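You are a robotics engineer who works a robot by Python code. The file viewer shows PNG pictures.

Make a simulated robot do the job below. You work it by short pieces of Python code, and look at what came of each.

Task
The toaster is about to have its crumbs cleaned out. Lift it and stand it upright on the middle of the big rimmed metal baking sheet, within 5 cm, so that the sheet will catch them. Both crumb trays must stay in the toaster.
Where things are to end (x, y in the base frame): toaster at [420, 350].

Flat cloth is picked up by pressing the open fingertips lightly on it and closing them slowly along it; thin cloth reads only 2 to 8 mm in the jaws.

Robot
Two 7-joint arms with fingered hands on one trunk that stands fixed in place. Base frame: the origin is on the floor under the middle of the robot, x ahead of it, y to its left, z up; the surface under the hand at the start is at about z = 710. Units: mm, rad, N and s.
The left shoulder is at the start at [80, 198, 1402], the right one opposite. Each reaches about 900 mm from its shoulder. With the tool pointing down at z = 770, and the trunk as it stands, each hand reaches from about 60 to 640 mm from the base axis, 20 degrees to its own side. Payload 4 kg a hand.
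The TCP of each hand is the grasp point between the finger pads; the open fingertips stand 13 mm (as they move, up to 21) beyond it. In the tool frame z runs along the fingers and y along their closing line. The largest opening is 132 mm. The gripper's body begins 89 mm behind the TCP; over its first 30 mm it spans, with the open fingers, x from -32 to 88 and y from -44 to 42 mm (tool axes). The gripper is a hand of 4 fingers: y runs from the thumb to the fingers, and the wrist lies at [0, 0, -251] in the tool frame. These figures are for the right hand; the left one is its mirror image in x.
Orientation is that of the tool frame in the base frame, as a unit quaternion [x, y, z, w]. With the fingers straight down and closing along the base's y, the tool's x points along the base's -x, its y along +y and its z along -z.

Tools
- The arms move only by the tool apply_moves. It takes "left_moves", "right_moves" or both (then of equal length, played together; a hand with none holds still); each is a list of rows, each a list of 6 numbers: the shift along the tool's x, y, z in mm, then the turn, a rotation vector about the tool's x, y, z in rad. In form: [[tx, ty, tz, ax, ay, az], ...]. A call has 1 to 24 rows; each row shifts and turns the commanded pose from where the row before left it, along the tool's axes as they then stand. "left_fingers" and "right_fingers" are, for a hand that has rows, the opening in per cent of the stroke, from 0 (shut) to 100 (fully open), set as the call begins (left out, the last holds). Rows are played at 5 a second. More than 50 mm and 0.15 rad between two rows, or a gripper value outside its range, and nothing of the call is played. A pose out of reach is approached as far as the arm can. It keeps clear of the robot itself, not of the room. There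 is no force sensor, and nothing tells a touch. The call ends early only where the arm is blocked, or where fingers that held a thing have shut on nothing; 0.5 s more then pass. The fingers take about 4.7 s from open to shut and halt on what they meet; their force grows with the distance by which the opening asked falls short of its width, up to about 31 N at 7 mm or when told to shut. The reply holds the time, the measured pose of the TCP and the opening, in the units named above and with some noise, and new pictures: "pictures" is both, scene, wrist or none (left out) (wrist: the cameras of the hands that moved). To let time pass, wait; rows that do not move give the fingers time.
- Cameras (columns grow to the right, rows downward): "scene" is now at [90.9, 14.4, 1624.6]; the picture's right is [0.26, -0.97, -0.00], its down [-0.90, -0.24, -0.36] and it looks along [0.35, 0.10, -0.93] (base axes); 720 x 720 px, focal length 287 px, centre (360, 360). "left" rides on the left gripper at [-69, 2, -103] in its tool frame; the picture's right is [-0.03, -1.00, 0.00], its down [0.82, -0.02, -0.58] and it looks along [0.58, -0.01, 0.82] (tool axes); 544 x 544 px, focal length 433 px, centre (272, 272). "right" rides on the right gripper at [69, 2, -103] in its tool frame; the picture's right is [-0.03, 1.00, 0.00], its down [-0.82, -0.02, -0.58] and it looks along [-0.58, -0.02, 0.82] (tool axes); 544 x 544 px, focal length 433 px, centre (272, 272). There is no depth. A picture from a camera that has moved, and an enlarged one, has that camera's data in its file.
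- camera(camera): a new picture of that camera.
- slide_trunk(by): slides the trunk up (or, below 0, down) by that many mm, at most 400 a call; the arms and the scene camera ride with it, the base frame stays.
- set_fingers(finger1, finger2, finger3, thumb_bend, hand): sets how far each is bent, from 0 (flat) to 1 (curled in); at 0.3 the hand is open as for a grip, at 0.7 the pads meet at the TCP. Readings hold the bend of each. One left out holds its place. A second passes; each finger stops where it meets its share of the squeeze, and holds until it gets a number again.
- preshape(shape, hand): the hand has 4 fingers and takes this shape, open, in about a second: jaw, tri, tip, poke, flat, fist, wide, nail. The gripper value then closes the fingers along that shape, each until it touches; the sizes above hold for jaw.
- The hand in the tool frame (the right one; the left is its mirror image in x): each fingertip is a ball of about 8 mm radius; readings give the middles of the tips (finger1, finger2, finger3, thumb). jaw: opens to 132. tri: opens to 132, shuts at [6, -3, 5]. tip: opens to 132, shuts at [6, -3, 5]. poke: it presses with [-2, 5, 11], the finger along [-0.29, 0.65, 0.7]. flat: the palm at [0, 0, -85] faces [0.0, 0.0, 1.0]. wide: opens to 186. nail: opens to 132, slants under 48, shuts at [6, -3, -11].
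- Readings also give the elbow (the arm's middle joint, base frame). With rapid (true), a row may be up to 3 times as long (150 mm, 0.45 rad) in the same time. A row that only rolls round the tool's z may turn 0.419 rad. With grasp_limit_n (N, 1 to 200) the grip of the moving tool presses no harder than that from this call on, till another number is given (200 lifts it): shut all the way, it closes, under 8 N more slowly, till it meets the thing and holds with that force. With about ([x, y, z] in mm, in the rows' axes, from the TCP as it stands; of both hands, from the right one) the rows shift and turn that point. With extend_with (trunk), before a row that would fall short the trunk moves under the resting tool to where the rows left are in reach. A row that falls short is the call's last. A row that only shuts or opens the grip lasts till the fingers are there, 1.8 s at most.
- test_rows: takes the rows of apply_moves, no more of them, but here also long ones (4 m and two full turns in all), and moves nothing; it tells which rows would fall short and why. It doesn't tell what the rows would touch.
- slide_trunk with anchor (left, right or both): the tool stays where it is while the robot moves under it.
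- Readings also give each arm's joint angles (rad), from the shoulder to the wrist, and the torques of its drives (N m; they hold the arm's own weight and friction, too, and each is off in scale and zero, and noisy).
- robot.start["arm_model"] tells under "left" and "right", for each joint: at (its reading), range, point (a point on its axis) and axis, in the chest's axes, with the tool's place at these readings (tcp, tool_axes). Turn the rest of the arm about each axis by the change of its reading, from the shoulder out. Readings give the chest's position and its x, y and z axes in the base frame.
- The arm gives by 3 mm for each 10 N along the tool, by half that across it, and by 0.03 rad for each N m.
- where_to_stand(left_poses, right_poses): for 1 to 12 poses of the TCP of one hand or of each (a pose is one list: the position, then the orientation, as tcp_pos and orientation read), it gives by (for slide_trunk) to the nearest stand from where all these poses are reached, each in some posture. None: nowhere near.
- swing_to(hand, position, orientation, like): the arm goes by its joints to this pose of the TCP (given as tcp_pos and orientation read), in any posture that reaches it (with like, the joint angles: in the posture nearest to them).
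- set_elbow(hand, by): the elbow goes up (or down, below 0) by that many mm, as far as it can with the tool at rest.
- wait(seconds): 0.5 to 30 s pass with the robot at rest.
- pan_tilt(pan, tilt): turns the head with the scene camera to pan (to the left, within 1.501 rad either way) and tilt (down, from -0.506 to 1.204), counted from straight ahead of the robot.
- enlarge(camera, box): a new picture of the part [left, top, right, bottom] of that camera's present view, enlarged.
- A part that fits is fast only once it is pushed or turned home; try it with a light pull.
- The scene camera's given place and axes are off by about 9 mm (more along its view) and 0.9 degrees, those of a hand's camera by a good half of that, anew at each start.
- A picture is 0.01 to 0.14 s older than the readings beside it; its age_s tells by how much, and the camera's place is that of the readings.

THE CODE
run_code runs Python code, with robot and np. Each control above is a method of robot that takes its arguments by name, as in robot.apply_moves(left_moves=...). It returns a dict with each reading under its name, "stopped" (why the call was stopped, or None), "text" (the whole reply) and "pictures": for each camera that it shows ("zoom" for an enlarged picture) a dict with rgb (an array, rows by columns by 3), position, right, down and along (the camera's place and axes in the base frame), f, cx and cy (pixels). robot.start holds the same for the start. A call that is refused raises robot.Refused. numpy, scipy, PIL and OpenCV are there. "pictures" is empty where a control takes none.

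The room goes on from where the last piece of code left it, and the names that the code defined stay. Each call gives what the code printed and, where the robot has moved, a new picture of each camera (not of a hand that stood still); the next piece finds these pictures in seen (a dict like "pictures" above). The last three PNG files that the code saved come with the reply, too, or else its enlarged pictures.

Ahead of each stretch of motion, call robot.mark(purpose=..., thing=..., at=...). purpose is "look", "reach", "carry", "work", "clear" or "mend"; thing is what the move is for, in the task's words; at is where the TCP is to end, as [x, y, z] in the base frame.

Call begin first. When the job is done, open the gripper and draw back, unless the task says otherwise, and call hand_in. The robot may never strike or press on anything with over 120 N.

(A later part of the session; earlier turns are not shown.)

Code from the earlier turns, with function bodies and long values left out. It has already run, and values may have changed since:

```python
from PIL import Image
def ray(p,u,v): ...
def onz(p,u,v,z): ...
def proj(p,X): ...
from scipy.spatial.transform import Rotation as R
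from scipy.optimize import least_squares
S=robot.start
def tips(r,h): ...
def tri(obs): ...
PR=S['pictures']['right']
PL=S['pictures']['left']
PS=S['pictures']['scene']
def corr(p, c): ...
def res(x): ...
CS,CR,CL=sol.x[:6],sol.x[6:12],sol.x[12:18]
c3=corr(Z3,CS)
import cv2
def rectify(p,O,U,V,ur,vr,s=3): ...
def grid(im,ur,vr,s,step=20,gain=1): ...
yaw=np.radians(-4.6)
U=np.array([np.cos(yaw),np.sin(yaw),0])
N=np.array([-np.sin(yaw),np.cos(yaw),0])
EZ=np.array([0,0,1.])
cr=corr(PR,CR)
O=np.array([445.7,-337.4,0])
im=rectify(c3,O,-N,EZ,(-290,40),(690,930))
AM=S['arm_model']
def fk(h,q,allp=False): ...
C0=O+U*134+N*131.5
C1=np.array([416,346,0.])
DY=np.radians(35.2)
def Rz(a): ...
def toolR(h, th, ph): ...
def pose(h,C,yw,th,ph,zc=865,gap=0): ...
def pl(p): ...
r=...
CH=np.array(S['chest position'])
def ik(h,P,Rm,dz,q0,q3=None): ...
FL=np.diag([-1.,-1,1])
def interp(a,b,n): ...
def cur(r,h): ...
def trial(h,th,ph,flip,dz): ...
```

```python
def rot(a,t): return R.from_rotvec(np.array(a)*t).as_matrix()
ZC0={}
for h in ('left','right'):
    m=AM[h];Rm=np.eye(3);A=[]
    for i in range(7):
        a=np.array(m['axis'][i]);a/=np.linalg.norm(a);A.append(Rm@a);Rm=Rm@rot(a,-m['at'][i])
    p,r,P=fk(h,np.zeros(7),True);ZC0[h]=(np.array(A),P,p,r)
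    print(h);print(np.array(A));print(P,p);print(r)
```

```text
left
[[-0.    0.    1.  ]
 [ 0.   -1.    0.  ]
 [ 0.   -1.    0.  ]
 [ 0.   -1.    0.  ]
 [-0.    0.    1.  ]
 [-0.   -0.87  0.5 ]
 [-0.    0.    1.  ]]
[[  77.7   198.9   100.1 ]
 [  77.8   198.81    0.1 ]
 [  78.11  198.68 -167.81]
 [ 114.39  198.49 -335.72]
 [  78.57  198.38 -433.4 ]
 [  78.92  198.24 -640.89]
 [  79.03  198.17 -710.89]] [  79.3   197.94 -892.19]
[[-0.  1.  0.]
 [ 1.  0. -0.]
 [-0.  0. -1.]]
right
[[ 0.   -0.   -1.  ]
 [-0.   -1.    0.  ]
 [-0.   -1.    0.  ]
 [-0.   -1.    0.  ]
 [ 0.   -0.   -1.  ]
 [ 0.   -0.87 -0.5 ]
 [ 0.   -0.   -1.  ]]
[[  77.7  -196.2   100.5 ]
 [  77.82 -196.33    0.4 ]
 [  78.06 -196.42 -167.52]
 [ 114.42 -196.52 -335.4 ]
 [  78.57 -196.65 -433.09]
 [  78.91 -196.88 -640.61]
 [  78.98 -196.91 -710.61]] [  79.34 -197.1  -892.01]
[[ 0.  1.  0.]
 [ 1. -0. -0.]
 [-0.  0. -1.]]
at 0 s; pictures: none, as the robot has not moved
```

```python
wrap=lambda a:(a+np.pi)%(2*np.pi)-np.pi
Q3=np.linspace(-0.2,1.6,19)
def aik(h,P,Rm,dz,br):
    # returns array of solutions over q3
    s=1 if h=='left' else -1
    W=P-251.3*Rm[:,2]-CH-[0,0,dz]-ZC0[h][1][1]
    az=np.arctan2(W[1],W[0]);w=complex(-W[2],np.hypot(W[0],W[1]))
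    a=168+(168+36j)*np.exp(1j*Q3);b=(305-36j)
    c=(abs(w)**2-abs(a)**2-abs(b)**2)/(2*abs(a)*abs(b));ok=abs(c)<1
    if not ok.any(): return np.zeros((0,7))
    a=a[ok];q3=Q3[ok];g=np.arccos(c[ok]);q4=g+np.angle(a)-np.angle(b)-q3
    q2=np.angle(w)-np.angle(a+b*np.exp(1j*(q3+q4)));psi=q2+q3+q4
    T0=np.array([[0,1,0],[1,0,0],[0,0,-1.]])
    M=R.from_rotvec(np.outer(psi,[0,1,0])).as_matrix()@Rz(-az)@Rm@T0.T
    cb=(M[:,2,2]-.25)/.75;ok=cb>-1;q6=br*np.arccos(np.clip(cb,-1,1))
    R6=R.from_rotvec(np.outer(q6,[0,-.866025,.5*s])).as_matrix()
    q5=wrap(np.arctan2(M[:,1,2],M[:,0,2])-np.arctan2(R6[:,1,2],R6[:,0,2]))
    M7=np.transpose(R6,(0,2,1))@R.from_rotvec(np.outer(-q5,[0,0,1])).as_matrix()@M
    q7=np.arctan2(M7[:,1,0],M7[:,0,0])
    return np.c_[np.full(len(q3),s*az),q2,q3,q4,s*q5,q6,s*q7][ok]
def best(h,P,Rm,dz,br):
    Q=aik(h,P,Rm,dz,br)
    if len(Q)==0: return -9,None
    lo,hi=np.array(AM[h]['range']).T
    m=np.minimum(Q-lo,hi-Q);m[:,2:4]+=.2;m=m.min(1);i=m.argmax();return m[i],Q[i]
for h,br in(('left',-1),('right',1)):
    m,q=best(h,*cur(S,h),0,br);print(q,fk(h,q)[0]+CH,R.from_matrix(fk(h,q)[1]).as_quat())
def marg(h,th,ph,flip,dz,br,det=False):
    F=FL if flip else np.eye(3);ms=[];qs=[]
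    for t in (0,.2,.4,.6,.8,1):
        g=pose(h,C0+(C1-C0)*t+np.array([50,10,0])*np.sin(np.pi*t),yaw+DY*t,*np.radians([th,ph]),zc=865+(0 if t==0 else 10 if t==1 else 60))
        m,q=best(h,g[0],g[1]@F,dz+(50 if 0<t<1 else 0),br);ms.append(m);qs.append(q)
    if det: return ms,qs
    if min(ms)>0 and np.abs(np.diff(np.array(qs),axis=0)).max()>2: return -1
    return min(ms)
for h in('right','left'):
  for dz in (-200,-260,-320):
    for br in (1,-1):
        print(h,dz,br,' ph=-15,0,15,30,45,60,75,90')
        for th in (30,45,55,65,75):
            print('  ',th,np.array([marg(h,th,ph,0,dz,br) for ph in (-15,0,15,30,45,60,75,90)]),np.array([marg(h,th,ph,1,dz,br) for ph in (-15,0,15,30,45,60,75,90)]))
```

```text
[ 0.1  -0.92  1.2   1.7   1.09 -2.63  2.56] [321.33 220.77 987.14] [ 0.  1. -0.  0.]
[0.63 0.24 0.9  0.69 2.29 2.31 0.09] [ 494.64 -498.55  993.85] [ 0.  1.  0. -0.]
right -200 1  ph=-15,0,15,30,45,60,75,90
   30 [-9.   -9.   -0.19 -0.08  0.08  0.22  0.36  0.48] [-9.   -9.   -0.19 -0.08  0.08  0.22  0.36  0.48]
   45 [-9.   -0.12 -0.12 -0.04  0.13  0.35  0.54  0.71] [-9.   -0.12 -0.12 -0.04  0.13  0.35  0.54  0.71]
   55 [-0.   -0.01 -0.11 -0.11  0.12  0.36  0.61  0.84] [-0.   -0.01 -0.11 -0.11  0.12  0.36  0.61  0.84]
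   65 [ 0.12  0.25  0.15 -0.04 -0.15  0.09  0.46  0.89] [ 0.12  0.25  0.15 -0.04 -0.15  0.09  0.46  0.89]
   75 [ 0.14  0.37  0.33  0.12 -0.15 -0.14 -0.13  0.69] [ 0.14  0.37  0.33  0.12 -0.15 -0.14 -0.13  0.34]
right -200 -1  ph=-15,0,15,30,45,60,75,90
   30 [-9.   -9.    0.36  0.47  0.54  0.62  0.66  0.55] [-9.   -9.    0.3   0.21  0.15  0.36  0.58  0.55]
   45 [-9.    0.34  0.44  0.61  0.77  0.9   0.88  0.71] [-9.    0.34  0.36  0.34  0.15  0.43  0.69  0.71]
   55 [0.15 0.36 0.52 0.73 0.88 1.05 0.97 0.83] [ 0.15  0.36  0.4   0.39 -1.    0.31  0.64  0.83]
   65 [0.12 0.37 0.56 0.76 0.96 0.96 0.94 0.89] [ 0.12  0.37  0.44  0.43 -1.    0.07  0.51  0.89]
   75 [0.14 0.41 0.56 0.77 1.01 0.89 0.87 0.85] [ 0.14  0.41  0.44  0.45 -1.   -1.   -1.    0.2 ]
right -260 1  ph=-15,0,15,30,45,60,75,90
   30 [-9.   -0.11 -0.09 -0.13  0.05  0.21  0.38  0.52] [-9.   -0.11 -0.09 -0.13  0.05  0.21  0.38  0.52]
   45 [-9.   -0.15 -0.1  -0.11  0.1   0.3   0.52  0.71] [-9.   -0.15 -0.1  -0.11  0.1   0.3   0.52  0.71]
   55 [-9.    0.15  0.01 -0.14 -0.    0.23  0.48  0.8 ] [-9.    0.15  0.01 -0.14 -0.    0.23  0.48  0.8 ]
   65 [-0.05  0.22  0.23  0.13 -0.15 -0.07  0.26  0.67] [-0.05  0.22  0.23  0.13 -0.15 -0.07  0.26  0.67]
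   75 [-9.    0.24  0.33  0.27 -0.12 -0.14 -0.06 -1.  ] [-9.    0.24  0.33  0.27 -0.12 -0.14 -0.06  0.22]
right -260 -1  ph=-15,0,15,30,45,60,75,90
   30 [-9.   -0.02  0.27  0.35  0.48  0.56  0.63  0.52] [-9.   -0.02  0.27  0.27 -1.    0.25  0.48  0.52]
   45 [-9.    0.17  0.34  0.52  0.69  0.84  0.87  0.72] [-9.    0.17  0.34  0.35  0.23  0.26  0.56  0.71]
   55 [-9.    0.17  0.43  0.58  0.76  0.96  0.99  0.87] [-9.    0.17  0.38  0.41  0.26  0.13  0.48  0.81]
   65 [-0.05  0.22  0.46  0.6   0.84  0.97  0.88  0.91] [-0.05  0.22  0.41  0.44  0.29 -1.    0.3   0.71]
   75 [-9.    0.24  0.44  0.62  0.89  0.89  0.82  0.85] [-9.    0.24  0.44  0.46  0.32 -1.   -1.    0.36]
right -320 1  ph=-15,0,15,30,45,60,75,90
   30 [-9.   -9.   -0.13 -0.14  0.04  0.22  0.41  0.57] [-9.   -9.   -0.13 -0.14  0.04  0.22  0.41  0.57]
   45 [-9.   -0.03 -0.09 -0.11  0.07  0.27  0.49  0.7 ] [-9.   -0.03 -0.09 -0.11  0.07  0.27  0.49  0.7 ]
   55 [-9.   -0.05  0.11 -0.03 -0.1   0.09  0.36  0.68] [-9.   -0.05  0.11 -0.03 -0.1   0.09  0.36  0.68]
   65 [-9.    0.05  0.22  0.13 -0.13 -0.12  0.09  0.53] [-9.    0.05  0.22  0.13 -0.13 -0.12  0.09  0.53]
   75 [-9.    0.13  0.28  0.26  0.02 -0.14 -0.14 -0.13] [-9.    0.13  0.28  0.26  0.02 -0.14 -0.14 -0.13]
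right -320 -1  ph=-15,0,15,30,45,60,75,90
   30 [-9.   -9.    0.05  0.29  0.4   0.52  0.59  0.5 ] [-9.   -9.    0.05  0.27  0.29  0.14  0.36  0.5 ]
   45 [-9.   -0.01  0.19  0.44  0.6   0.76  0.84  0.72] [-9.   -0.01  0.19  0.35  0.4  -1.    0.39  0.66]
   55 [-9.   -0.05  0.3   0.46  0.66  0.86  0.99  0.9 ] [-9.   -0.05  0.3   0.41  0.45 -1.    0.33  0.68]
   65 [-9.    0.05  0.33  0.46  0.7   0.96  0.89  0.86] [-9.    0.05  0.33  0.42  0.48 -1.    0.1   0.55]
   75 [-9.    0.13  0.28  0.46  0.74  0.93  0.81  0.79] [-9.    0.13  0.28  0.46  0.5   0.15 -1.   -1.  ]
left -200 1  ph=-15,0,15,30,45,60,75,90
   30 [-9.   -0.12 -0.07 -0.13 -0.14 -0.05  0.13  0.26] [-9.   -0.12 -0.07 -0.13 -0.14 -0.05  0.13  0.26]
   45 [-9.   -0.23 -0.13 -0.11 -0.09  0.14  0.34  0.35] [-9.   -0.23 -0.13 -0.11 -0.09  0.14  0.34  0.35]
   55 [-9.   -9.   -0.11 -0.15 -0.06  0.21  0.35  0.33] [-9.   -9.   -0.11 -0.15 -0.06  0.21  0.35  0.33]
   65 [-9.   -9.    0.15  0.06 -0.14 -0.15  0.26  0.34] [-9.   -9.    0.15  0.06 -0.14 -0.15  0.26  0.34]
   75 [-9.   -9.    0.27  0.22 -0.13 -0.04 -0.07 -1.  ] [-9.   -9.    0.27  0.24 -0.13 -0.04 -0.07 -1.  ]
left -200 -1  ph=-15,0,15,30,45,60,75,90
   30 [-9.   -0.12  0.02  0.18  0.26  0.3   0.34  0.29] [-9.   -0.12  0.02  0.08 -1.    0.26  0.34  0.29]
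   45 [-9.   -0.23  0.1   0.28  0.44  0.4   0.36  0.35] [-9.   -0.23  0.1   0.22  0.14  0.26  0.36  0.35]
   55 [-9.   -9.    0.18  0.36  0.49  0.41  0.35  0.33] [-9.   -9.    0.18  0.3   0.26  0.22  0.35  0.33]
   65 [-9.   -9.    0.26  0.46  0.53  0.43  0.36  0.34] [-9.   -9.    0.26  0.33  0.26 -1.    0.26  0.34]
   75 [-9.   -9.    0.27  0.53  0.61  0.5   0.42  0.39] [-9.   -9.    0.27  0.39  0.21 -0.   -0.   -1.  ]
left -260 1  ph=-15,0,15,30,45,60,75,90
   30 [-9.   -9.   -9.   -9.   -0.14 -0.07  0.19  0.3 ] [-9.   -9.   -9.   -9.   -0.14 -0.07  0.19  0.3 ]
   45 [-9.   -9.   -9.   -0.12 -0.15  0.11  0.36  0.35] [-9.   -9.   -9.   -0.12 -0.15  0.11  0.36  0.35]
   55 [-9.   -9.   -9.   -0.1  -0.14  0.11  0.35  0.33] [-9.   -9.   -9.   -0.1  -0.14  0.11  0.35  0.33]
   65 [-9.   -9.   -9.    0.1  -0.12 -0.11 -0.09  0.34] [-9.   -9.   -9.    0.1  -0.12 -0.11 -0.09  0.34]
   75 [-9.   -9.   -9.    0.24  0.01 -0.14 -0.12 -1.  ] [-9.   -9.   -9.    0.24  0.01 -0.14 -0.12 -1.  ]
left -260 -1  ph=-15,0,15,30,45,60,75,90
   30 [-9.   -9.   -9.   -9.    0.04  0.19  0.26  0.26] [-9.   -9.   -9.   -9.   -1.   -1.    0.24  0.26]
   45 [-9.   -9.   -9.    0.06  0.31  0.4   0.36  0.35] [-9.   -9.   -9.    0.06  0.23 -1.    0.36  0.35]
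   55 [-9.   -9.   -9.    0.21  0.44  0.41  0.35  0.33] [-9.   -9.   -9.    0.21  0.3  -1.    0.34  0.33]
   65 [-9.   -9.   -9.    0.27  0.53  0.43  0.36  0.34] [-9.   -9.   -9.    0.27  0.37 -1.   -1.    0.34]
   75 [-9.   -9.   -9.    0.36  0.58  0.5   0.42  0.39] [-9.   -9.   -9.    0.36  0.42 -1.   -1.   -1.  ]
left -320 1  ph=-15,0,15,30,45,60,75,90
   30 [-9.   -9.   -9.   -9.   -9.   -0.02  0.23  0.37] [-9.   -9.   -9.   -9.   -9.   -0.02  0.23  0.37]
   45 [-9.   -9.   -9.   -9.   -0.16  0.12  0.36  0.35] [-9.   -9.   -9.   -9.   -0.16  0.12  0.36  0.35]
   55 [-9.   -9.   -9.   -9.   -0.13 -0.04  0.26  0.33] [-9.   -9.   -9.   -9.   -0.13 -0.04  0.26  0.33]
   65 [-9.   -9.   -9.   -0.09 -0.01 -0.11 -0.09  0.25] [-9.   -9.   -9.   -0.09 -0.01 -0.11 -0.09  0.25]
   75 [-9.   -9.   -9.    0.06  0.1  -0.05 -0.01 -0.07] [-9.   -9.   -9.    0.06  0.1  -0.05 -0.01 -0.07]
left -320 -1  ph=-15,0,15,30,45,60,75,90
   30 [-9.   -9.   -9.   -9.   -9.    0.06  0.2   0.19] [-9.   -9.   -9.   -9.   -9.   -1.   -1.    0.19]
   45 [-9.   -9.   -9.   -9.    0.17  0.39  0.36  0.35] [-9.   -9.   -9.   -9.    0.17  0.17  0.18  0.35]
   55 [-9.   -9.   -9.   -9.    0.29  0.41  0.35  0.33] [-9.   -9.   -9.   -9.    0.29  0.32  0.22  0.33]
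   65 [-9.   -9.   -9.   -0.09  0.38  0.43  0.36  0.34] [-9.   -9.   -9.   -0.09  0.37  0.32 -1.    0.31]
   75 [-9.   -9.   -9.    0.06  0.46  0.5   0.42  0.39] [-9.   -9.   -9.    0.06  0.4   0.29 -1.   -1.  ]
at 0 s; pictures: none, as the robot has not moved
```

```python
for h,br in(('left',-1),('right',1)):
  for flip in (0,1):
    ms,qs=marg(h,36,82,flip,-250,br,True)
    print(h,flip,S[h+'_joint angles'])
    for m,q in zip(ms,qs): print('  ',round(m,2),q,(fk(h,q,True)[2][[3,5]]+CH+[0,0,-250]).round().ravel())
    g=pose(h,C0,yaw,*np.radians([36,82]))
    print('  turn',np.degrees(R.from_matrix(g[1]@(FL if flip else np.eye(3))@cur(S,h)[1].T).magnitude()))
zz=robot.enlarge(camera='scene',box=[300,400,460,500])
zz=robot.enlarge(camera='scene',box=[480,260,720,560])
```

```text
left 0 [0.101, -1.066, 1.379, 1.597, 0.949, -2.454, 2.419]
   1.08 [-0.13 -0.07  0.5   1.39  1.58 -1.11 -0.79] [171. 185. 846. 473. 144. 886.]
   0.99 [ 0.14 -0.17  0.4   1.67  1.66 -1.31 -0.67] [127. 203. 831. 424. 245. 896.]
   0.94 [ 0.46 -0.2   0.3   1.82  1.83 -1.54 -0.61] [ 99. 206. 823. 366. 339. 896.]
   0.83 [ 0.82 -0.32  0.5   1.72  2.04 -1.82 -0.55] [ 88. 205. 833. 294. 425. 896.]
   0.6 [ 1.18 -0.53  1.    1.29  2.26 -2.14 -0.53] [ 90. 219. 873. 206. 502. 896.]
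   0.38 [ 1.49 -0.4   1.1   1.    2.48 -2.46 -0.4 ] [ 86. 267. 891. 112. 573. 895.]
  turn 152.48240919263208
left 1 [0.101, -1.066, 1.379, 1.597, 0.949, -2.454, 2.419]
   0.82 [-0.13 -0.29  1.    0.98  1.66 -1.07  2.18] [168. 185. 886. 473. 144. 886.]
   0.68 [ 0.14 -0.47  1.    1.22  1.72 -1.26  2.29] [120. 203. 875. 424. 245. 896.]
   0.62 [ 0.46 -0.51  0.9   1.41  1.85 -1.51  2.39] [ 93. 203. 863. 366. 339. 896.]
   0.55 [ 0.82 -0.59  1.    1.36  2.04 -1.81  2.45] [ 84. 201. 872. 294. 425. 896.]
   0.48 [ 1.18 -0.67  1.3   1.03  2.24 -2.13  2.5 ] [ 89. 218. 905. 206. 502. 896.]
   0.38 [ 1.49 -0.51  1.4   0.69  2.43 -2.44  2.61] [ 87. 269. 927. 112. 573. 895.]
  turn 91.79520302497455
right 0 [0.628, 0.585, 0.037, 1.396, 1.984, 2.71, -0.215]
   0.52 [ 0.82  0.52 -0.1   1.34 -2.35  2.09  1.14] [ 206. -332.  867.  416. -555.  887.]
   0.58 [ 0.6  -0.1   1.2   0.44 -2.28  1.94  1.02] [ 203. -283.  941.  454. -456.  897.]
   0.65 [ 0.37 -0.21  1.2   0.61 -2.21  1.79  1.16] [ 196. -243.  925.  482. -353.  897.]
   0.7 [ 0.12 -0.25  1.1   0.81 -2.16  1.63  1.3 ] [ 188. -211.  905.  493. -248.  897.]
   0.75 [-0.14 -0.27  1.1   0.84 -2.11  1.46  1.39] [ 183. -184.  903.  487. -141.  896.]
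   0.78 [-0.41 -0.19  1.    0.87 -2.08  1.28  1.5 ] [ 187. -152.  898.  469.  -31.  896.]
  turn 95.03423872682862
right 1 [0.628, 0.585, 0.037, 1.396, 1.984, 2.71, -0.215]
   0.52 [ 0.82  0.52 -0.1   1.34 -2.35  2.09 -2.  ] [ 206. -332.  867.  416. -555.  887.]
   0.58 [ 0.6  -0.1   1.2   0.44 -2.28  1.94 -2.12] [ 203. -283.  941.  454. -456.  897.]
   0.65 [ 0.37 -0.21  1.2   0.61 -2.21  1.79 -1.98] [ 196. -243.  925.  482. -353.  897.]
   0.7 [ 0.12 -0.25  1.1   0.81 -2.16  1.63 -1.84] [ 188. -211.  905.  493. -248.  897.]
   0.75 [-0.14 -0.27  1.1   0.84 -2.11  1.46 -1.75] [ 183. -184.  903.  487. -141.  896.]
   0.78 [-0.41 -0.19  1.    0.87 -2.08  1.28 -1.65] [ 187. -152.  898.  469.  -31.  896.]
  turn 146.12094148466383
at 0 s; pictures: 083_zoom.png, 084_zoom.png
```

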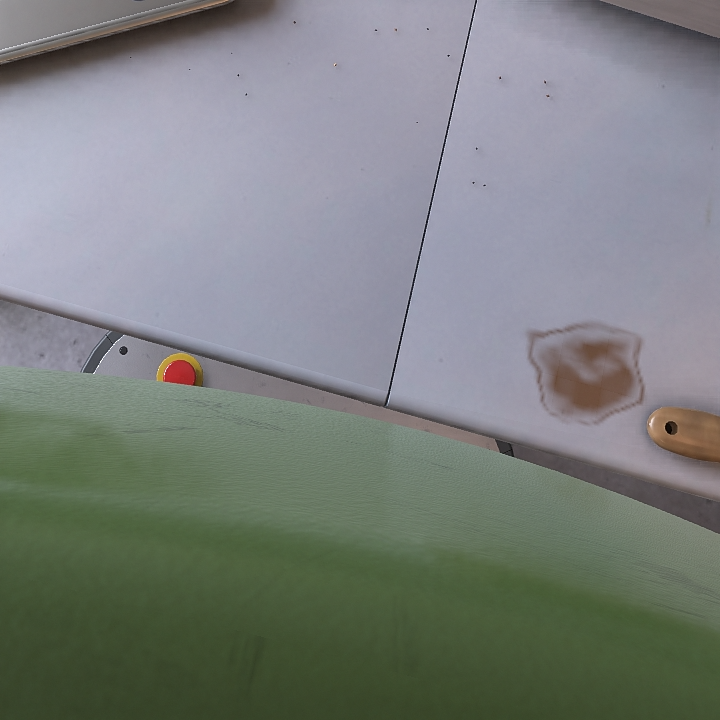

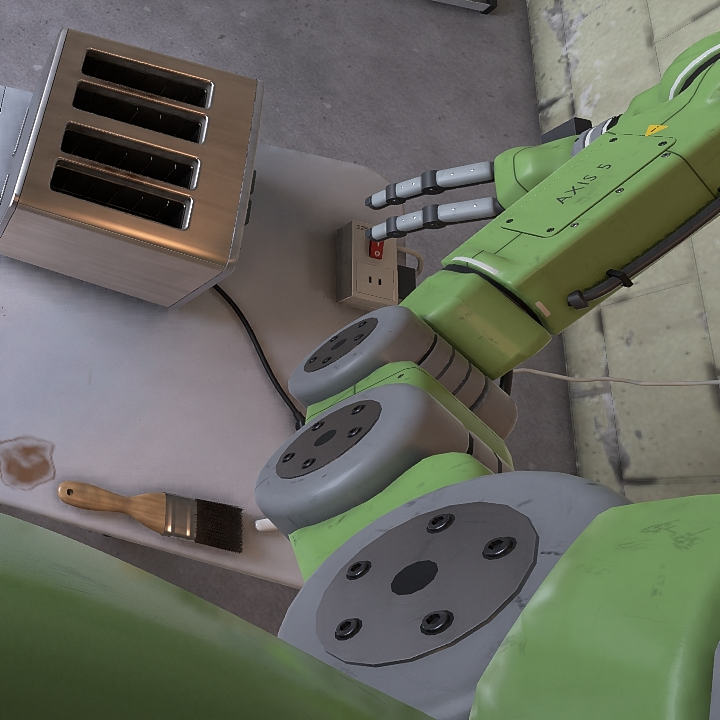

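```python
TH,PH=np.radians([34,83]);ZC=835
def grasp(h,C,yw,gap=0,zc=ZC,half=132.5):
    s=1 if h=='right' else -1
    Rm=Rz(yw)@toolR(h,TH,PH)@FL
    c=C+Rz(yw)@np.array([0,-s*(half+8+gap),zc])   # middle of the two touching tip balls
    return c-Rm@np.array([-s*18.2,0,TIPZ]),Rm
TIPZ=10
def rows(a,path):
    out=[]
    for b in path:
        out.append([float(x) for x in np.r_[a[1].T@(b[0]-a[0]),R.from_matrix(a[1].T@b[1]).as_rotvec()]]);a=b
    return out
def lim(rw):
    rw=np.array(rw);return len(rw),np.linalg.norm(rw[:,:3],axis=1).max().round(1),np.linalg.norm(rw[:,3:],axis=1).max().round(3)
DZ=-260
preL=grasp('left',C0,yaw,60,ZC-DZ);preR=grasp('right',C0,yaw,60,ZC-DZ)
print(preL[0],preR[0])
Q=aik('right',*preR,0,-1);print(Q[::3])
q0=np.array(S['right_joint angles'])
def jpath(q1,b5,n=400):
    t=np.linspace(0,1,n)[:,None];q=q0+(q1-q0)*t
    tc=q0[5]/(q0[5]-q1[5]);tt=np.where(t<tc,t/tc*.5,.5+(t-tc)/(1-tc)*.5)
    q[:,4]+=b5*np.sin(2*np.pi*tt[:,0])
    e=1-(1-t)**2.5;q[:,1:4]=(q0+(q1-q0)*e)[:,1:4]
    q[:,0]=(q0+(q1-q0)*t**2)[:,0]
    P=[fk('right',x) for x in q];P=[(p+CH,R.from_matrix(r).as_matrix()) for p,r in P]
    d=np.r_[0,np.cumsum([R.from_matrix(a[1].T@b[1]).magnitude() for a,b in zip(P,P[1:])])]
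    return P,d
for i in (6,12):
  for b5 in (0,.3,.5):
    P,d=jpath(Q[i],b5);print(i,b5,d[-1])
    path=[P[np.searchsorted(d,x)] for x in np.linspace(0,d[-1],25)[1:-1]]+[preR]
    rw=rows(cur(S,'right'),path);print(lim(rw),np.array([p[0] for p in path[3::4]]).round().tolist())
    print(robot.test_rows(right_moves=rw)['text'])
print(robot.test_rows(right_moves=rows(cur(S,'right'),[preR]))['text'])
print(robot.test_rows(left_moves=rows(cur(S,'left'),[preL]))['text'])
```

```text
[ 616.77    0.44 1093.84] [ 581.65 -436.09 1093.84]
[[ 0.9   0.85 -0.2   0.82  2.28 -2.24  2.36]
 [ 0.9   0.72  0.1   0.62  2.27 -2.24  2.32]
 [ 0.9   0.67  0.4   0.26  2.24 -2.22  2.2 ]]
6 0 3.5799312533606833
(24, np.float64(42.5), np.float64(0.155)) [[488.0, -657.0, 982.0], [576.0, -753.0, 1027.0], [681.0, -736.0, 1083.0], [731.0, -641.0, 1129.0], [695.0, -519.0, 1141.0], [582.0, -436.0, 1094.0]]
every row is in reach
right fingertips at the last pose, as now bent (base frame): [[590.0, -442.0, 1019.0], [562.0, -419.0, 1023.0], [579.0, -420.0, 1170.0], [607.0, -443.0, 1166.0]]
6 0.3 3.362745499793647
(24, np.float64(46.8), np.float64(0.148)) [[548.0, -652.0, 960.0], [618.0, -739.0, 1018.0], [692.0, -726.0, 1090.0], [733.0, -632.0, 1100.0], [697.0, -515.0, 1080.0], [582.0, -436.0, 1094.0]]
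every row is in reach
right fingertips at the last pose, as now bent (base frame): [[590.0, -442.0, 1019.0], [562.0, -419.0, 1022.0], [579.0, -421.0, 1169.0], [607.0, -443.0, 1166.0]]
6 0.5 3.486230445685951
(24, np.float64(52.1), np.float64(0.153)) [[590.0, -642.0, 952.0], [640.0, -735.0, 1025.0], [699.0, -719.0, 1095.0], [731.0, -625.0, 1079.0], [686.0, -512.0, 1039.0], [582.0, -436.0, 1094.0]]
every row is in reach
right fingertips at the last pose, as now bent (base frame): [[590.0, -442.0, 1019.0], [562.0, -419.0, 1023.0], [579.0, -421.0, 1169.0], [607.0, -443.0, 1166.0]]
Traceback (most recent call last):
  File "code12", line 32, in <module>
    P,d=jpath(Q[i],b5);print(i,b5,d[-1])
              ~^^^
IndexError: index 12 is out of bounds for axis 0 with size 7
at 0 s; pictures: scene
```

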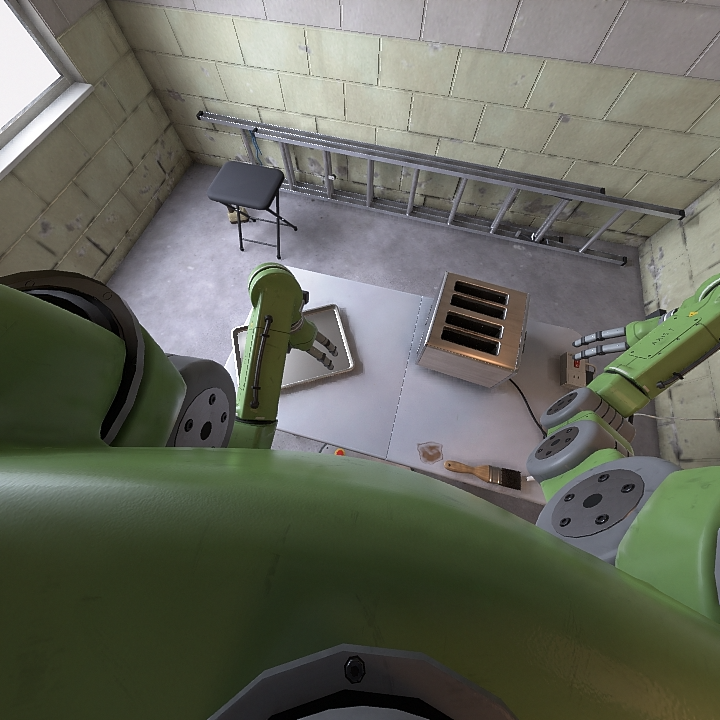

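```python
cs=corr(PS,CS)
print('wall',onz(cs,640,250,0),onz(cs,660,450,0))
print(robot.test_rows(right_moves=rows(cur(S,'right'),[preR]))['text'])
P,d=jpath(Q[4],.28);print(d[-1])
def samp(n): return [P[np.searchsorted(d,x)] for x in np.linspace(0,d[-1],n+1)[1:-1]]+[preR]
pr=samp(12);pl_=interp(cur(S,'left'),preL,12)
for h,p in(('left',pl_),('right',pr)):
    p.append(grasp(h,C0,yaw,-10,ZC-DZ))
    for t in (0,.25,.5,.75,1): p.append(grasp(h,C0+(C1-C0)*t,yaw+DY*t,-10,ZC-DZ+60))
    p.append(grasp(h,C1,yaw+DY,-10,ZC-DZ))
    p.append(grasp(h,C1,yaw+DY,60,ZC-DZ))
    p.append(grasp(h,C1,yaw+DY,70,ZC-DZ+100))
print(robot.test_rows(right_moves=rows(cur(S,'right'),pr),left_moves=rows(cur(S,'left'),pl_))['text'])
print(lim(rows(cur(S,'right'),samp(24))))
```

```text
wall [ 2046.12 -1553.12     0.  ] [  616.93 -1535.76     0.  ]
right hand would fall short: row 1 (row 1: joint 3, 5 at its end (1 is at the shoulder); short by 94.0 mm and 1.693 rad; another posture of the arm reaches the last pose; with extend_with the robot looks for a place from which the rows are in reach)
right fingertips at the last pose, as now bent (base frame): [[589.0, -442.0, 1019.0], [562.0, -419.0, 1022.0], [579.0, -421.0, 1169.0], [607.0, -443.0, 1166.0]]
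3.403919996988468
left hand would fall short: row 1, 2, 3, 4, 5, 6, 7, 8, 9, 10, 11, 12, 13, 14, 15, 16, 17, 18, 19, 20, 21 (row 1: the arm would meet the robot's body; short by 32.0 mm and 0.14 rad; another posture of the arm reaches the last pose; with extend_with the robot looks for a place from which the rows are in reach)
left fingertips at the last pose, as now bent (base frame): [[310.0, 558.0, 1119.0], [294.0, 526.0, 1122.0], [310.0, 535.0, 1269.0], [325.0, 568.0, 1266.0]]
right fingertips at the last pose, as now bent (base frame): [[551.0, 154.0, 1118.0], [515.0, 156.0, 1121.0], [530.0, 166.0, 1268.0], [566.0, 163.0, 1264.0]]
(24, np.float64(45.8), np.float64(0.147))
at 0 s; pictures: scene
```

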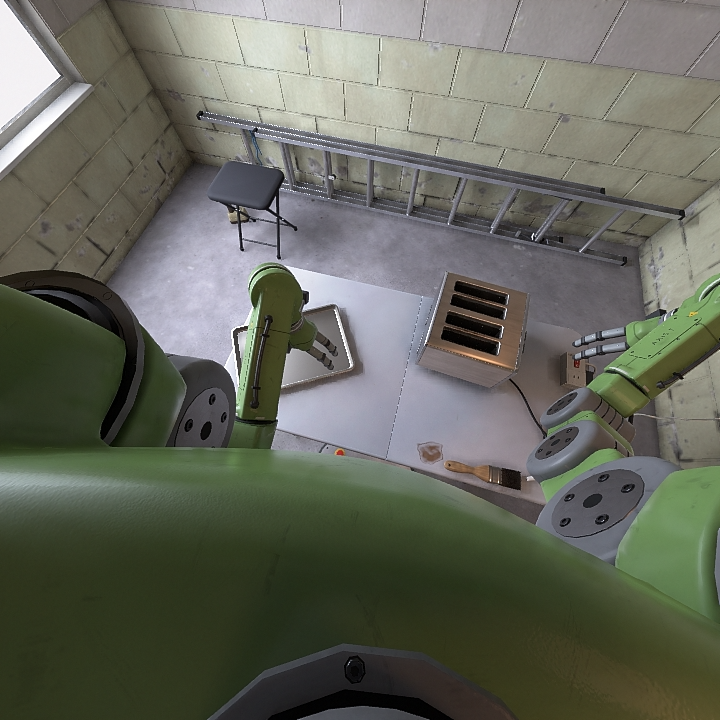

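```python
def winterp(a,b,n,L=251):
    f=lambda p,s:(p[0]+s*L*p[1][:,2],p[1])
    return [f(p,1) for p in interp(f(a,-1),f(b,-1),n)]
def carry_test(bulge,dz=DZ,lift=60):
    pr=samp(8);pl_=winterp(cur(S,'left'),preL,8)
    for h,p in(('left',pl_),('right',pr)):
        p.append(grasp(h,C0,yaw,-10,ZC-dz))
        for t in np.linspace(0,1,11): p.append(grasp(h,C0+(C1-C0)*t+np.array([1,.3,0])*bulge*np.sin(np.pi*t),yaw+DY*t,-10,ZC-dz+lift))
        p.append(grasp(h,C1,yaw+DY,-10,ZC-dz+lift-60))
        p.append(grasp(h,C1,yaw+DY,60,ZC-dz+lift-60))
        p.append(grasp(h,C1,yaw+DY,70,ZC-dz+100))
    print(bulge,dz,lift,robot.test_rows(right_moves=rows(cur(S,'right'),pr),left_moves=rows(cur(S,'left'),pl_))['text'].split('left fingertips')[0])
carry_test(0);carry_test(50);carry_test(50,lift=0)
```

```text
0 -260 60 every row is in reach

50 -260 60 every row is in reach

50 -260 0 every row is in reach
at 0 s; pictures: scene
```

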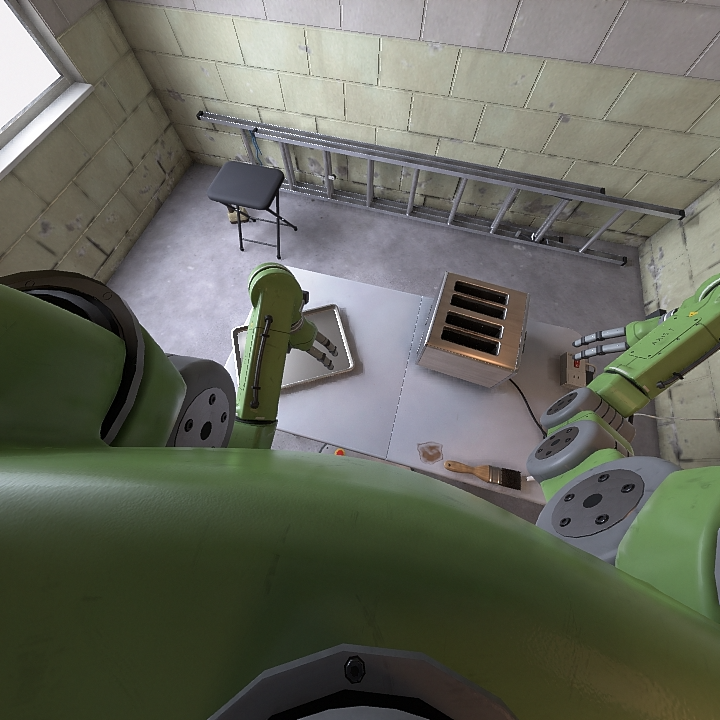

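```python
rl=rows(cur(S,'left'),winterp(cur(S,'left'),preL,24));rr=rows(cur(S,'right'),samp(24))
t=robot.test_rows(left_moves=rl,right_moves=rr)['text'];print(t,lim(rl),lim(rr))
assert t.startswith('every row')
robot.mark(purpose='reach',thing='toaster',at=[float(x) for x in preR[0]])
r=robot.apply_moves(left_moves=rl,right_moves=rr,left_fingers=53,right_fingers=53)
print(r['text']);print(pl(preL),pl(preR))
```

```text
every row is in reach
left fingertips at the last pose, as now bent (base frame): [[624.0, 7.0, 1019.0], [593.0, -11.0, 1022.0], [610.0, -13.0, 1169.0], [642.0, 5.0, 1166.0]]
right fingertips at the last pose, as now bent (base frame): [[590.0, -442.0, 1019.0], [562.0, -419.0, 1022.0], [579.0, -420.0, 1169.0], [607.0, -443.0, 1166.0]] (24, np.float64(19.5), np.float64(0.067)) (24, np.float64(45.8), np.float64(0.147))
clock: 6.6
left_tcp_pos: [615.8, -0.3, 1093.2]
left_orientation: [-0.219, 0.698, -0.668, 0.138]
left_opening: 70.2
left_shape: jaw
left_bend: [0.49, 0.49, 0.49, 0.49]
left_fingertips: [[-18.7, 42.9, 5.4], [18.7, 42.5, 4.2], [17.6, -43.2, 4.9], [-17.6, -42.7, 6.4]]
left_joint angles: [0.054, -0.168, 0.843, 0.955, 1.838, -1.323, 2.14]
left_joint torques: [0.49, 10.76, 11.85, 7.54, 0.72, 0.51, 0.03]
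left_elbow: [186.5, 200.5, 1130.8]
right_tcp_pos: [583.2, -436.8, 1094.0]
right_orientation: [0.677, -0.276, 0.192, -0.654]
right_opening: 70.1
right_shape: jaw
right_bend: [0.49, 0.49, 0.49, 0.49]
right_fingertips: [[17.8, 42.8, 4.9], [-18.4, 42.8, 5.0], [-17.7, -42.8, 4.9], [18.0, -43.2, 5.8]]
right_joint angles: [0.902, 0.846, -0.215, 0.841, 2.285, -2.246, 2.36]
right_joint torques: [-0.38, 17.74, 12.1, 5.33, 1.42, 0.47, -0.06]
right_elbow: [236.1, -398.7, 1180.0]
left joints allow a turn about the tool's z of: [5.236, -1.047]
right joints allow a turn about the tool's z of: [0.524, -5.236]
trunk travel left (down, up): [-814.0, 26.0]
chest position: [3.0, -2.2, 1404.1]
chest axes: [[1.0, 0.0, -0.0024], [0.0, 1.0, 0.0013], [0.0024, -0.0013, 1.0]]
head pan, tilt: [0.265, 1.201]
[616.770908547172, 0.43619516578221607, 1093.842661103644, -0.21984112784929224, 0.6969534521740676, -0.6684182697840272, 0.13835743791906693] [581.648962695992, -436.08853490646936, 1093.842661103644, 0.6770774584175203, -0.275027910027819, 0.19151819803348338, -0.6551690956009818]
at 7 s; pictures: scene, right, left
```

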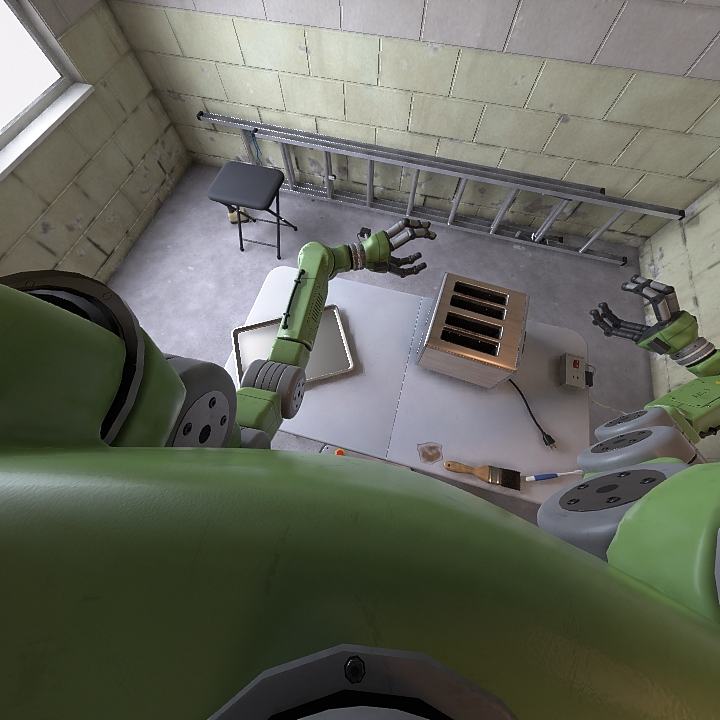

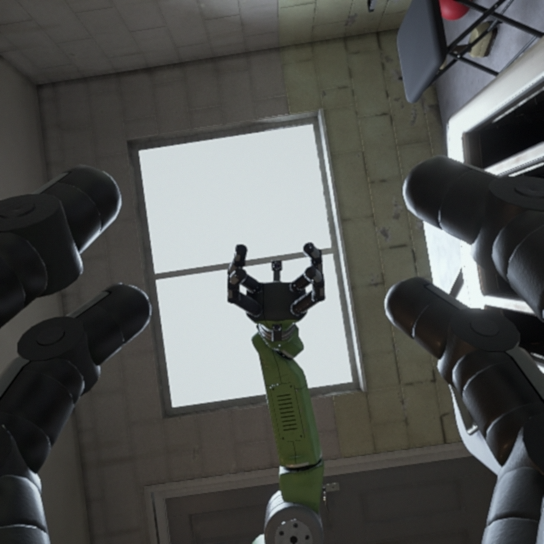

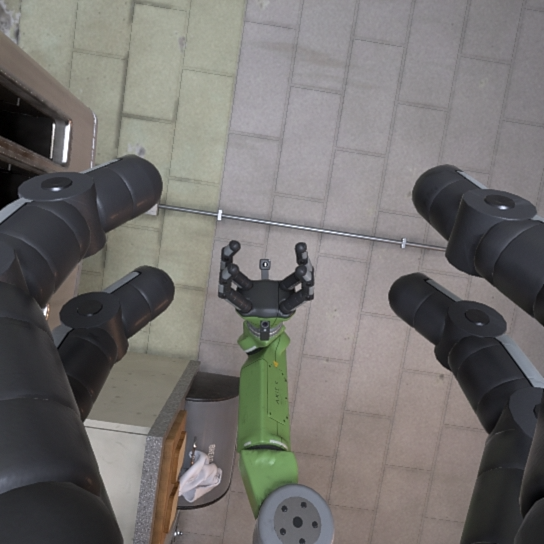

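```python
r1=r;seen1=dict(seen)
Y1=robot.enlarge(camera='scene',box=[330,190,450,310])['pictures']['zoom']
Y2=robot.enlarge(camera='scene',box=[580,260,700,380])['pictures']['zoom']
Y3=robot.enlarge(camera='scene',box=[220,290,370,440])['pictures']['zoom']
robot.mark(purpose='reach',thing='toaster',at=[582,-436,834])
r=robot.slide_trunk(by=-260);print(r['text'])
```

```text
clock: 10.3
left_tcp_pos: [615.5, 0.2, 834.5]
left_orientation: [-0.22, 0.697, -0.668, 0.139]
left_opening: 70.2
left_shape: jaw
left_bend: [0.49, 0.49, 0.49, 0.49]
left_fingertips: [[-18.7, 42.9, 5.4], [18.7, 42.5, 4.2], [17.6, -43.2, 4.9], [-17.6, -42.7, 6.4]]
left_joint angles: [0.056, -0.166, 0.838, 0.962, 1.836, -1.323, 2.143]
left_joint torques: [0.73, 10.88, 11.62, 7.2, 0.8, 0.46, 0.03]
left_elbow: [183.7, 202.0, 870.0]
right_tcp_pos: [582.1, -438.4, 834.2]
right_orientation: [0.677, -0.276, 0.191, -0.655]
right_opening: 70.1
right_shape: jaw
right_bend: [0.49, 0.49, 0.49, 0.49]
right_fingertips: [[17.8, 42.8, 4.9], [-18.4, 42.8, 5.0], [-17.7, -42.8, 4.9], [18.0, -43.2, 5.8]]
right_joint angles: [0.902, 0.85, -0.215, 0.838, 2.285, -2.246, 2.36]
right_joint torques: [-0.53, 17.86, 12.06, 5.34, 1.34, 0.55, -0.09]
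right_elbow: [238.1, -399.1, 919.3]
trunk travel left (down, up): [-554.0, 286.0]
chest position: [3.0, -0.3, 1144.3]
chest axes: [[1.0, 0.0, -0.0024], [0.0, 1.0, 0.0014], [0.0024, -0.0014, 1.0]]
head pan, tilt: [0.265, 1.201]
at 10 s; pictures: scene, right, left, 099_zoom.png, 100_zoom.png, 101_zoom.png
```

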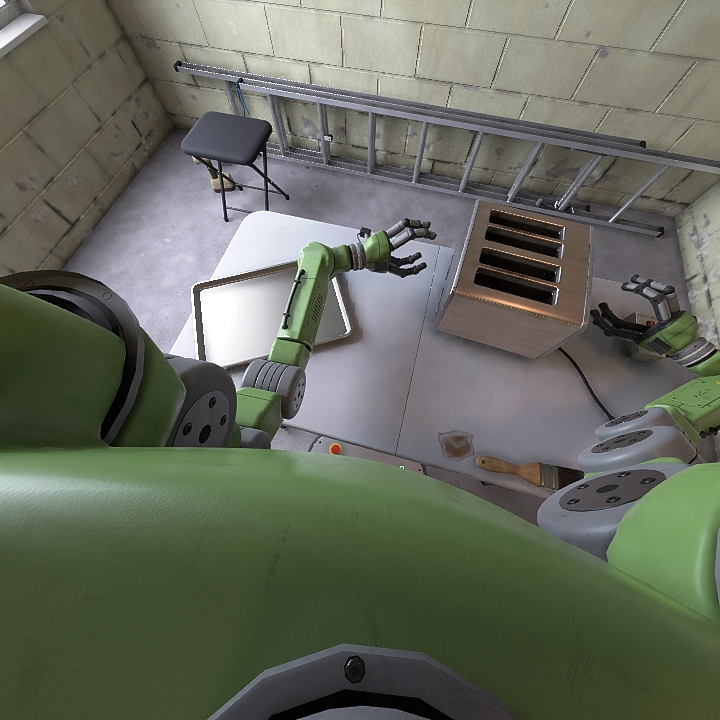

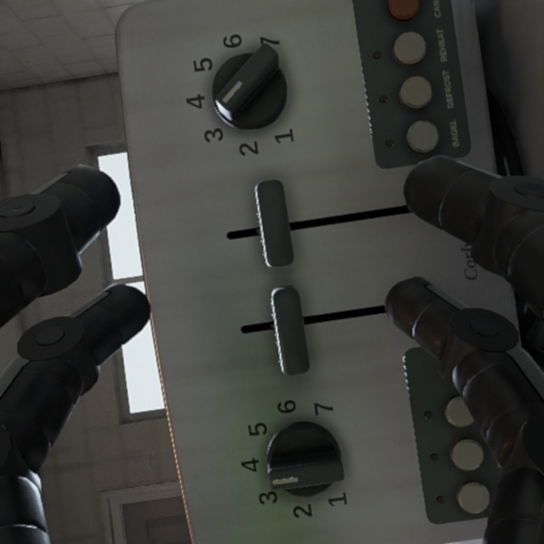

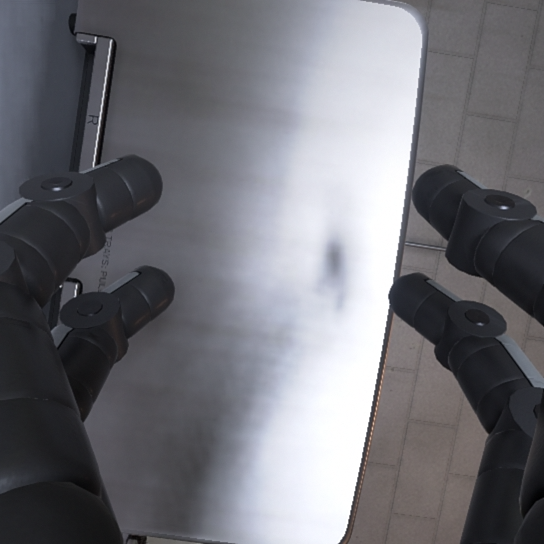

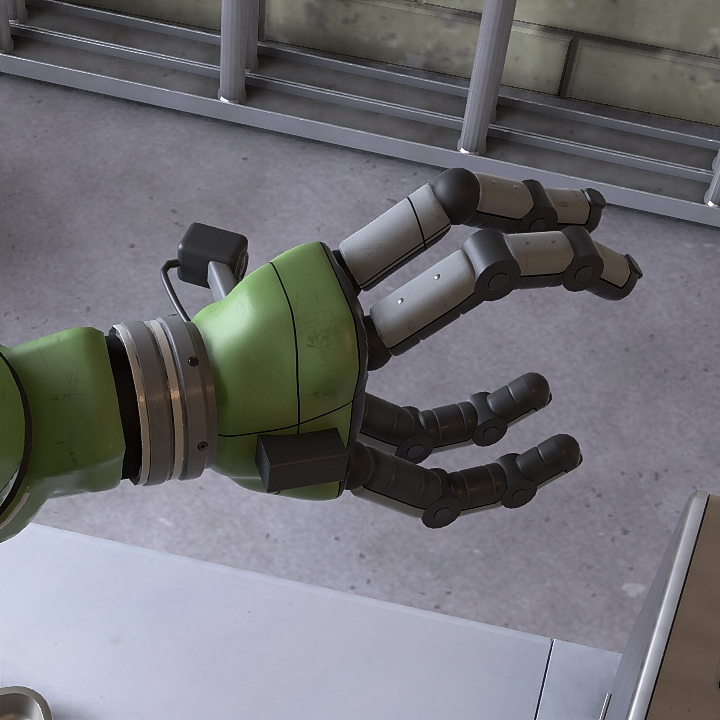

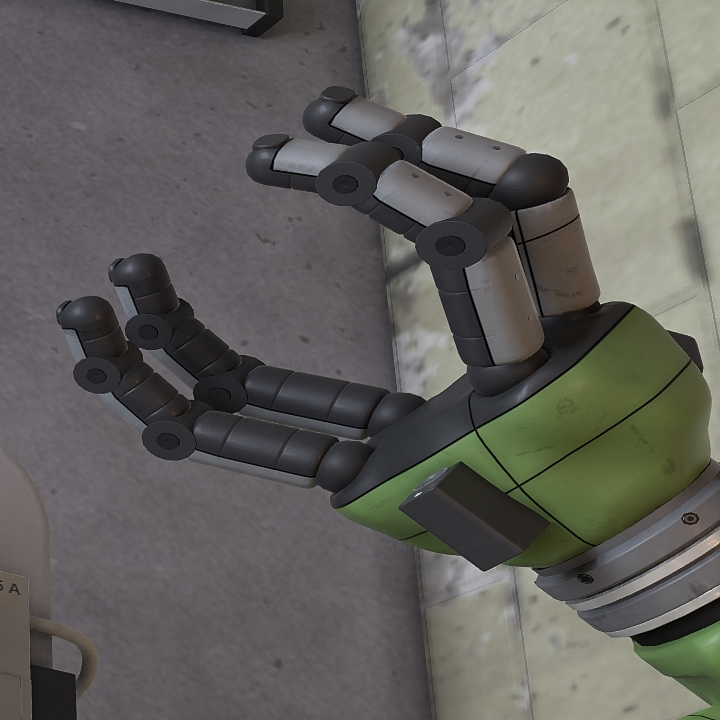

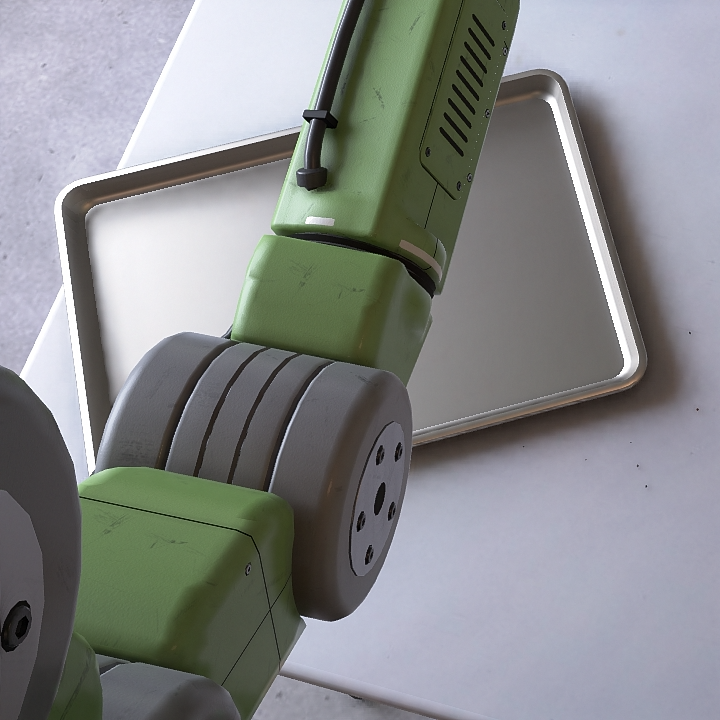

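```python
r2=r;seen2=dict(seen);TIPZ=5
R2=corr(seen['right'],CR);L2=corr(seen['left'],CL)
def fromfront(u,z): return proj(cr,O+U*u+EZ*z)
def loc(X): return np.array([(X-O)@U,(X-O)@N,X[2]])
for nm,uz,px in [('slot far top',(157,855),(231,236)),('slot near top',(112.5,855),(245,330)),('4',(221,862),(196,101)),('1',(199,823.5),(285,135)),('3',(205,856),(214,135)),('6',(246,841.5),(233,41)),('7n',(70.5,822.5),(324,408)),('6n',(73.5,839.5),(287,407)),('led',(60.5,773),(427,414)),('led',(19,772.5),(440,499))]:
    X,e=tri([(cr,*fromfront(*uz)),(R2,*px)]);print(nm,loc(X),e)
im=rectify(R2,O,U,EZ,(-20,310),(690,930));Image.fromarray(grid(im,(-20,310),(690,930),3,gain=1.8)).save('front.png')
im=rectify(L2,O+N*263,U,EZ,(-20,310),(690,930));Image.fromarray(grid(im,(-20,310),(690,930),3,gain=1.)).save('rear.png')
W1=robot.enlarge(camera='scene',box=[425,190,605,370])['pictures']['zoom']
W2=robot.enlarge(camera='scene',box=[180,220,360,400])['pictures']['zoom']
im=rectify(corr(W1,CS),O+EZ*897,U,N,(-30,300),(-50,290));Image.fromarray(grid(im,(-30,300),(-50,290),3,gain=1.2)).save('top.png')
print([loc(t) for t in tips(r,'left')],[loc(t) for t in tips(r,'right')])
```

```text
slot far top [158.77   1.7  852.53] [0.1, 0.1]
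slot near top [113.17   1.43 852.63] [0.5, 0.5]
4 [224.69   1.82 859.39] [0.9, 0.9]
1 [202.77   2.47 819.48] [0.6, 0.6]
3 [207.77   1.77 853.44] [0.4, 0.4]
6 [250.7    2.37 837.73] [0.7, 0.7]
7n [ 70.52   1.02 820.18] [0.6, 0.6]
6n [ 73.47   0.77 837.81] [0.6, 0.6]
led [ 60.56   0.65 771.33] [0.3, 0.3]
led [ 18.81   0.56 770.82] [0.4, 0.4]
[array([155.35, 356.17, 789.67]), array([123.98, 336.21, 793.9 ]), array([135.68, 336.18, 878.81]), array([165.39, 354.66, 874.68])] [array([156.11, -95.62, 789.56]), array([126.41, -75.27, 793.28]), array([137.53, -75.79, 878.15]), array([167.44, -95.02, 874.81])]
at 10 s; pictures: front.png, rear.png, top.png
```

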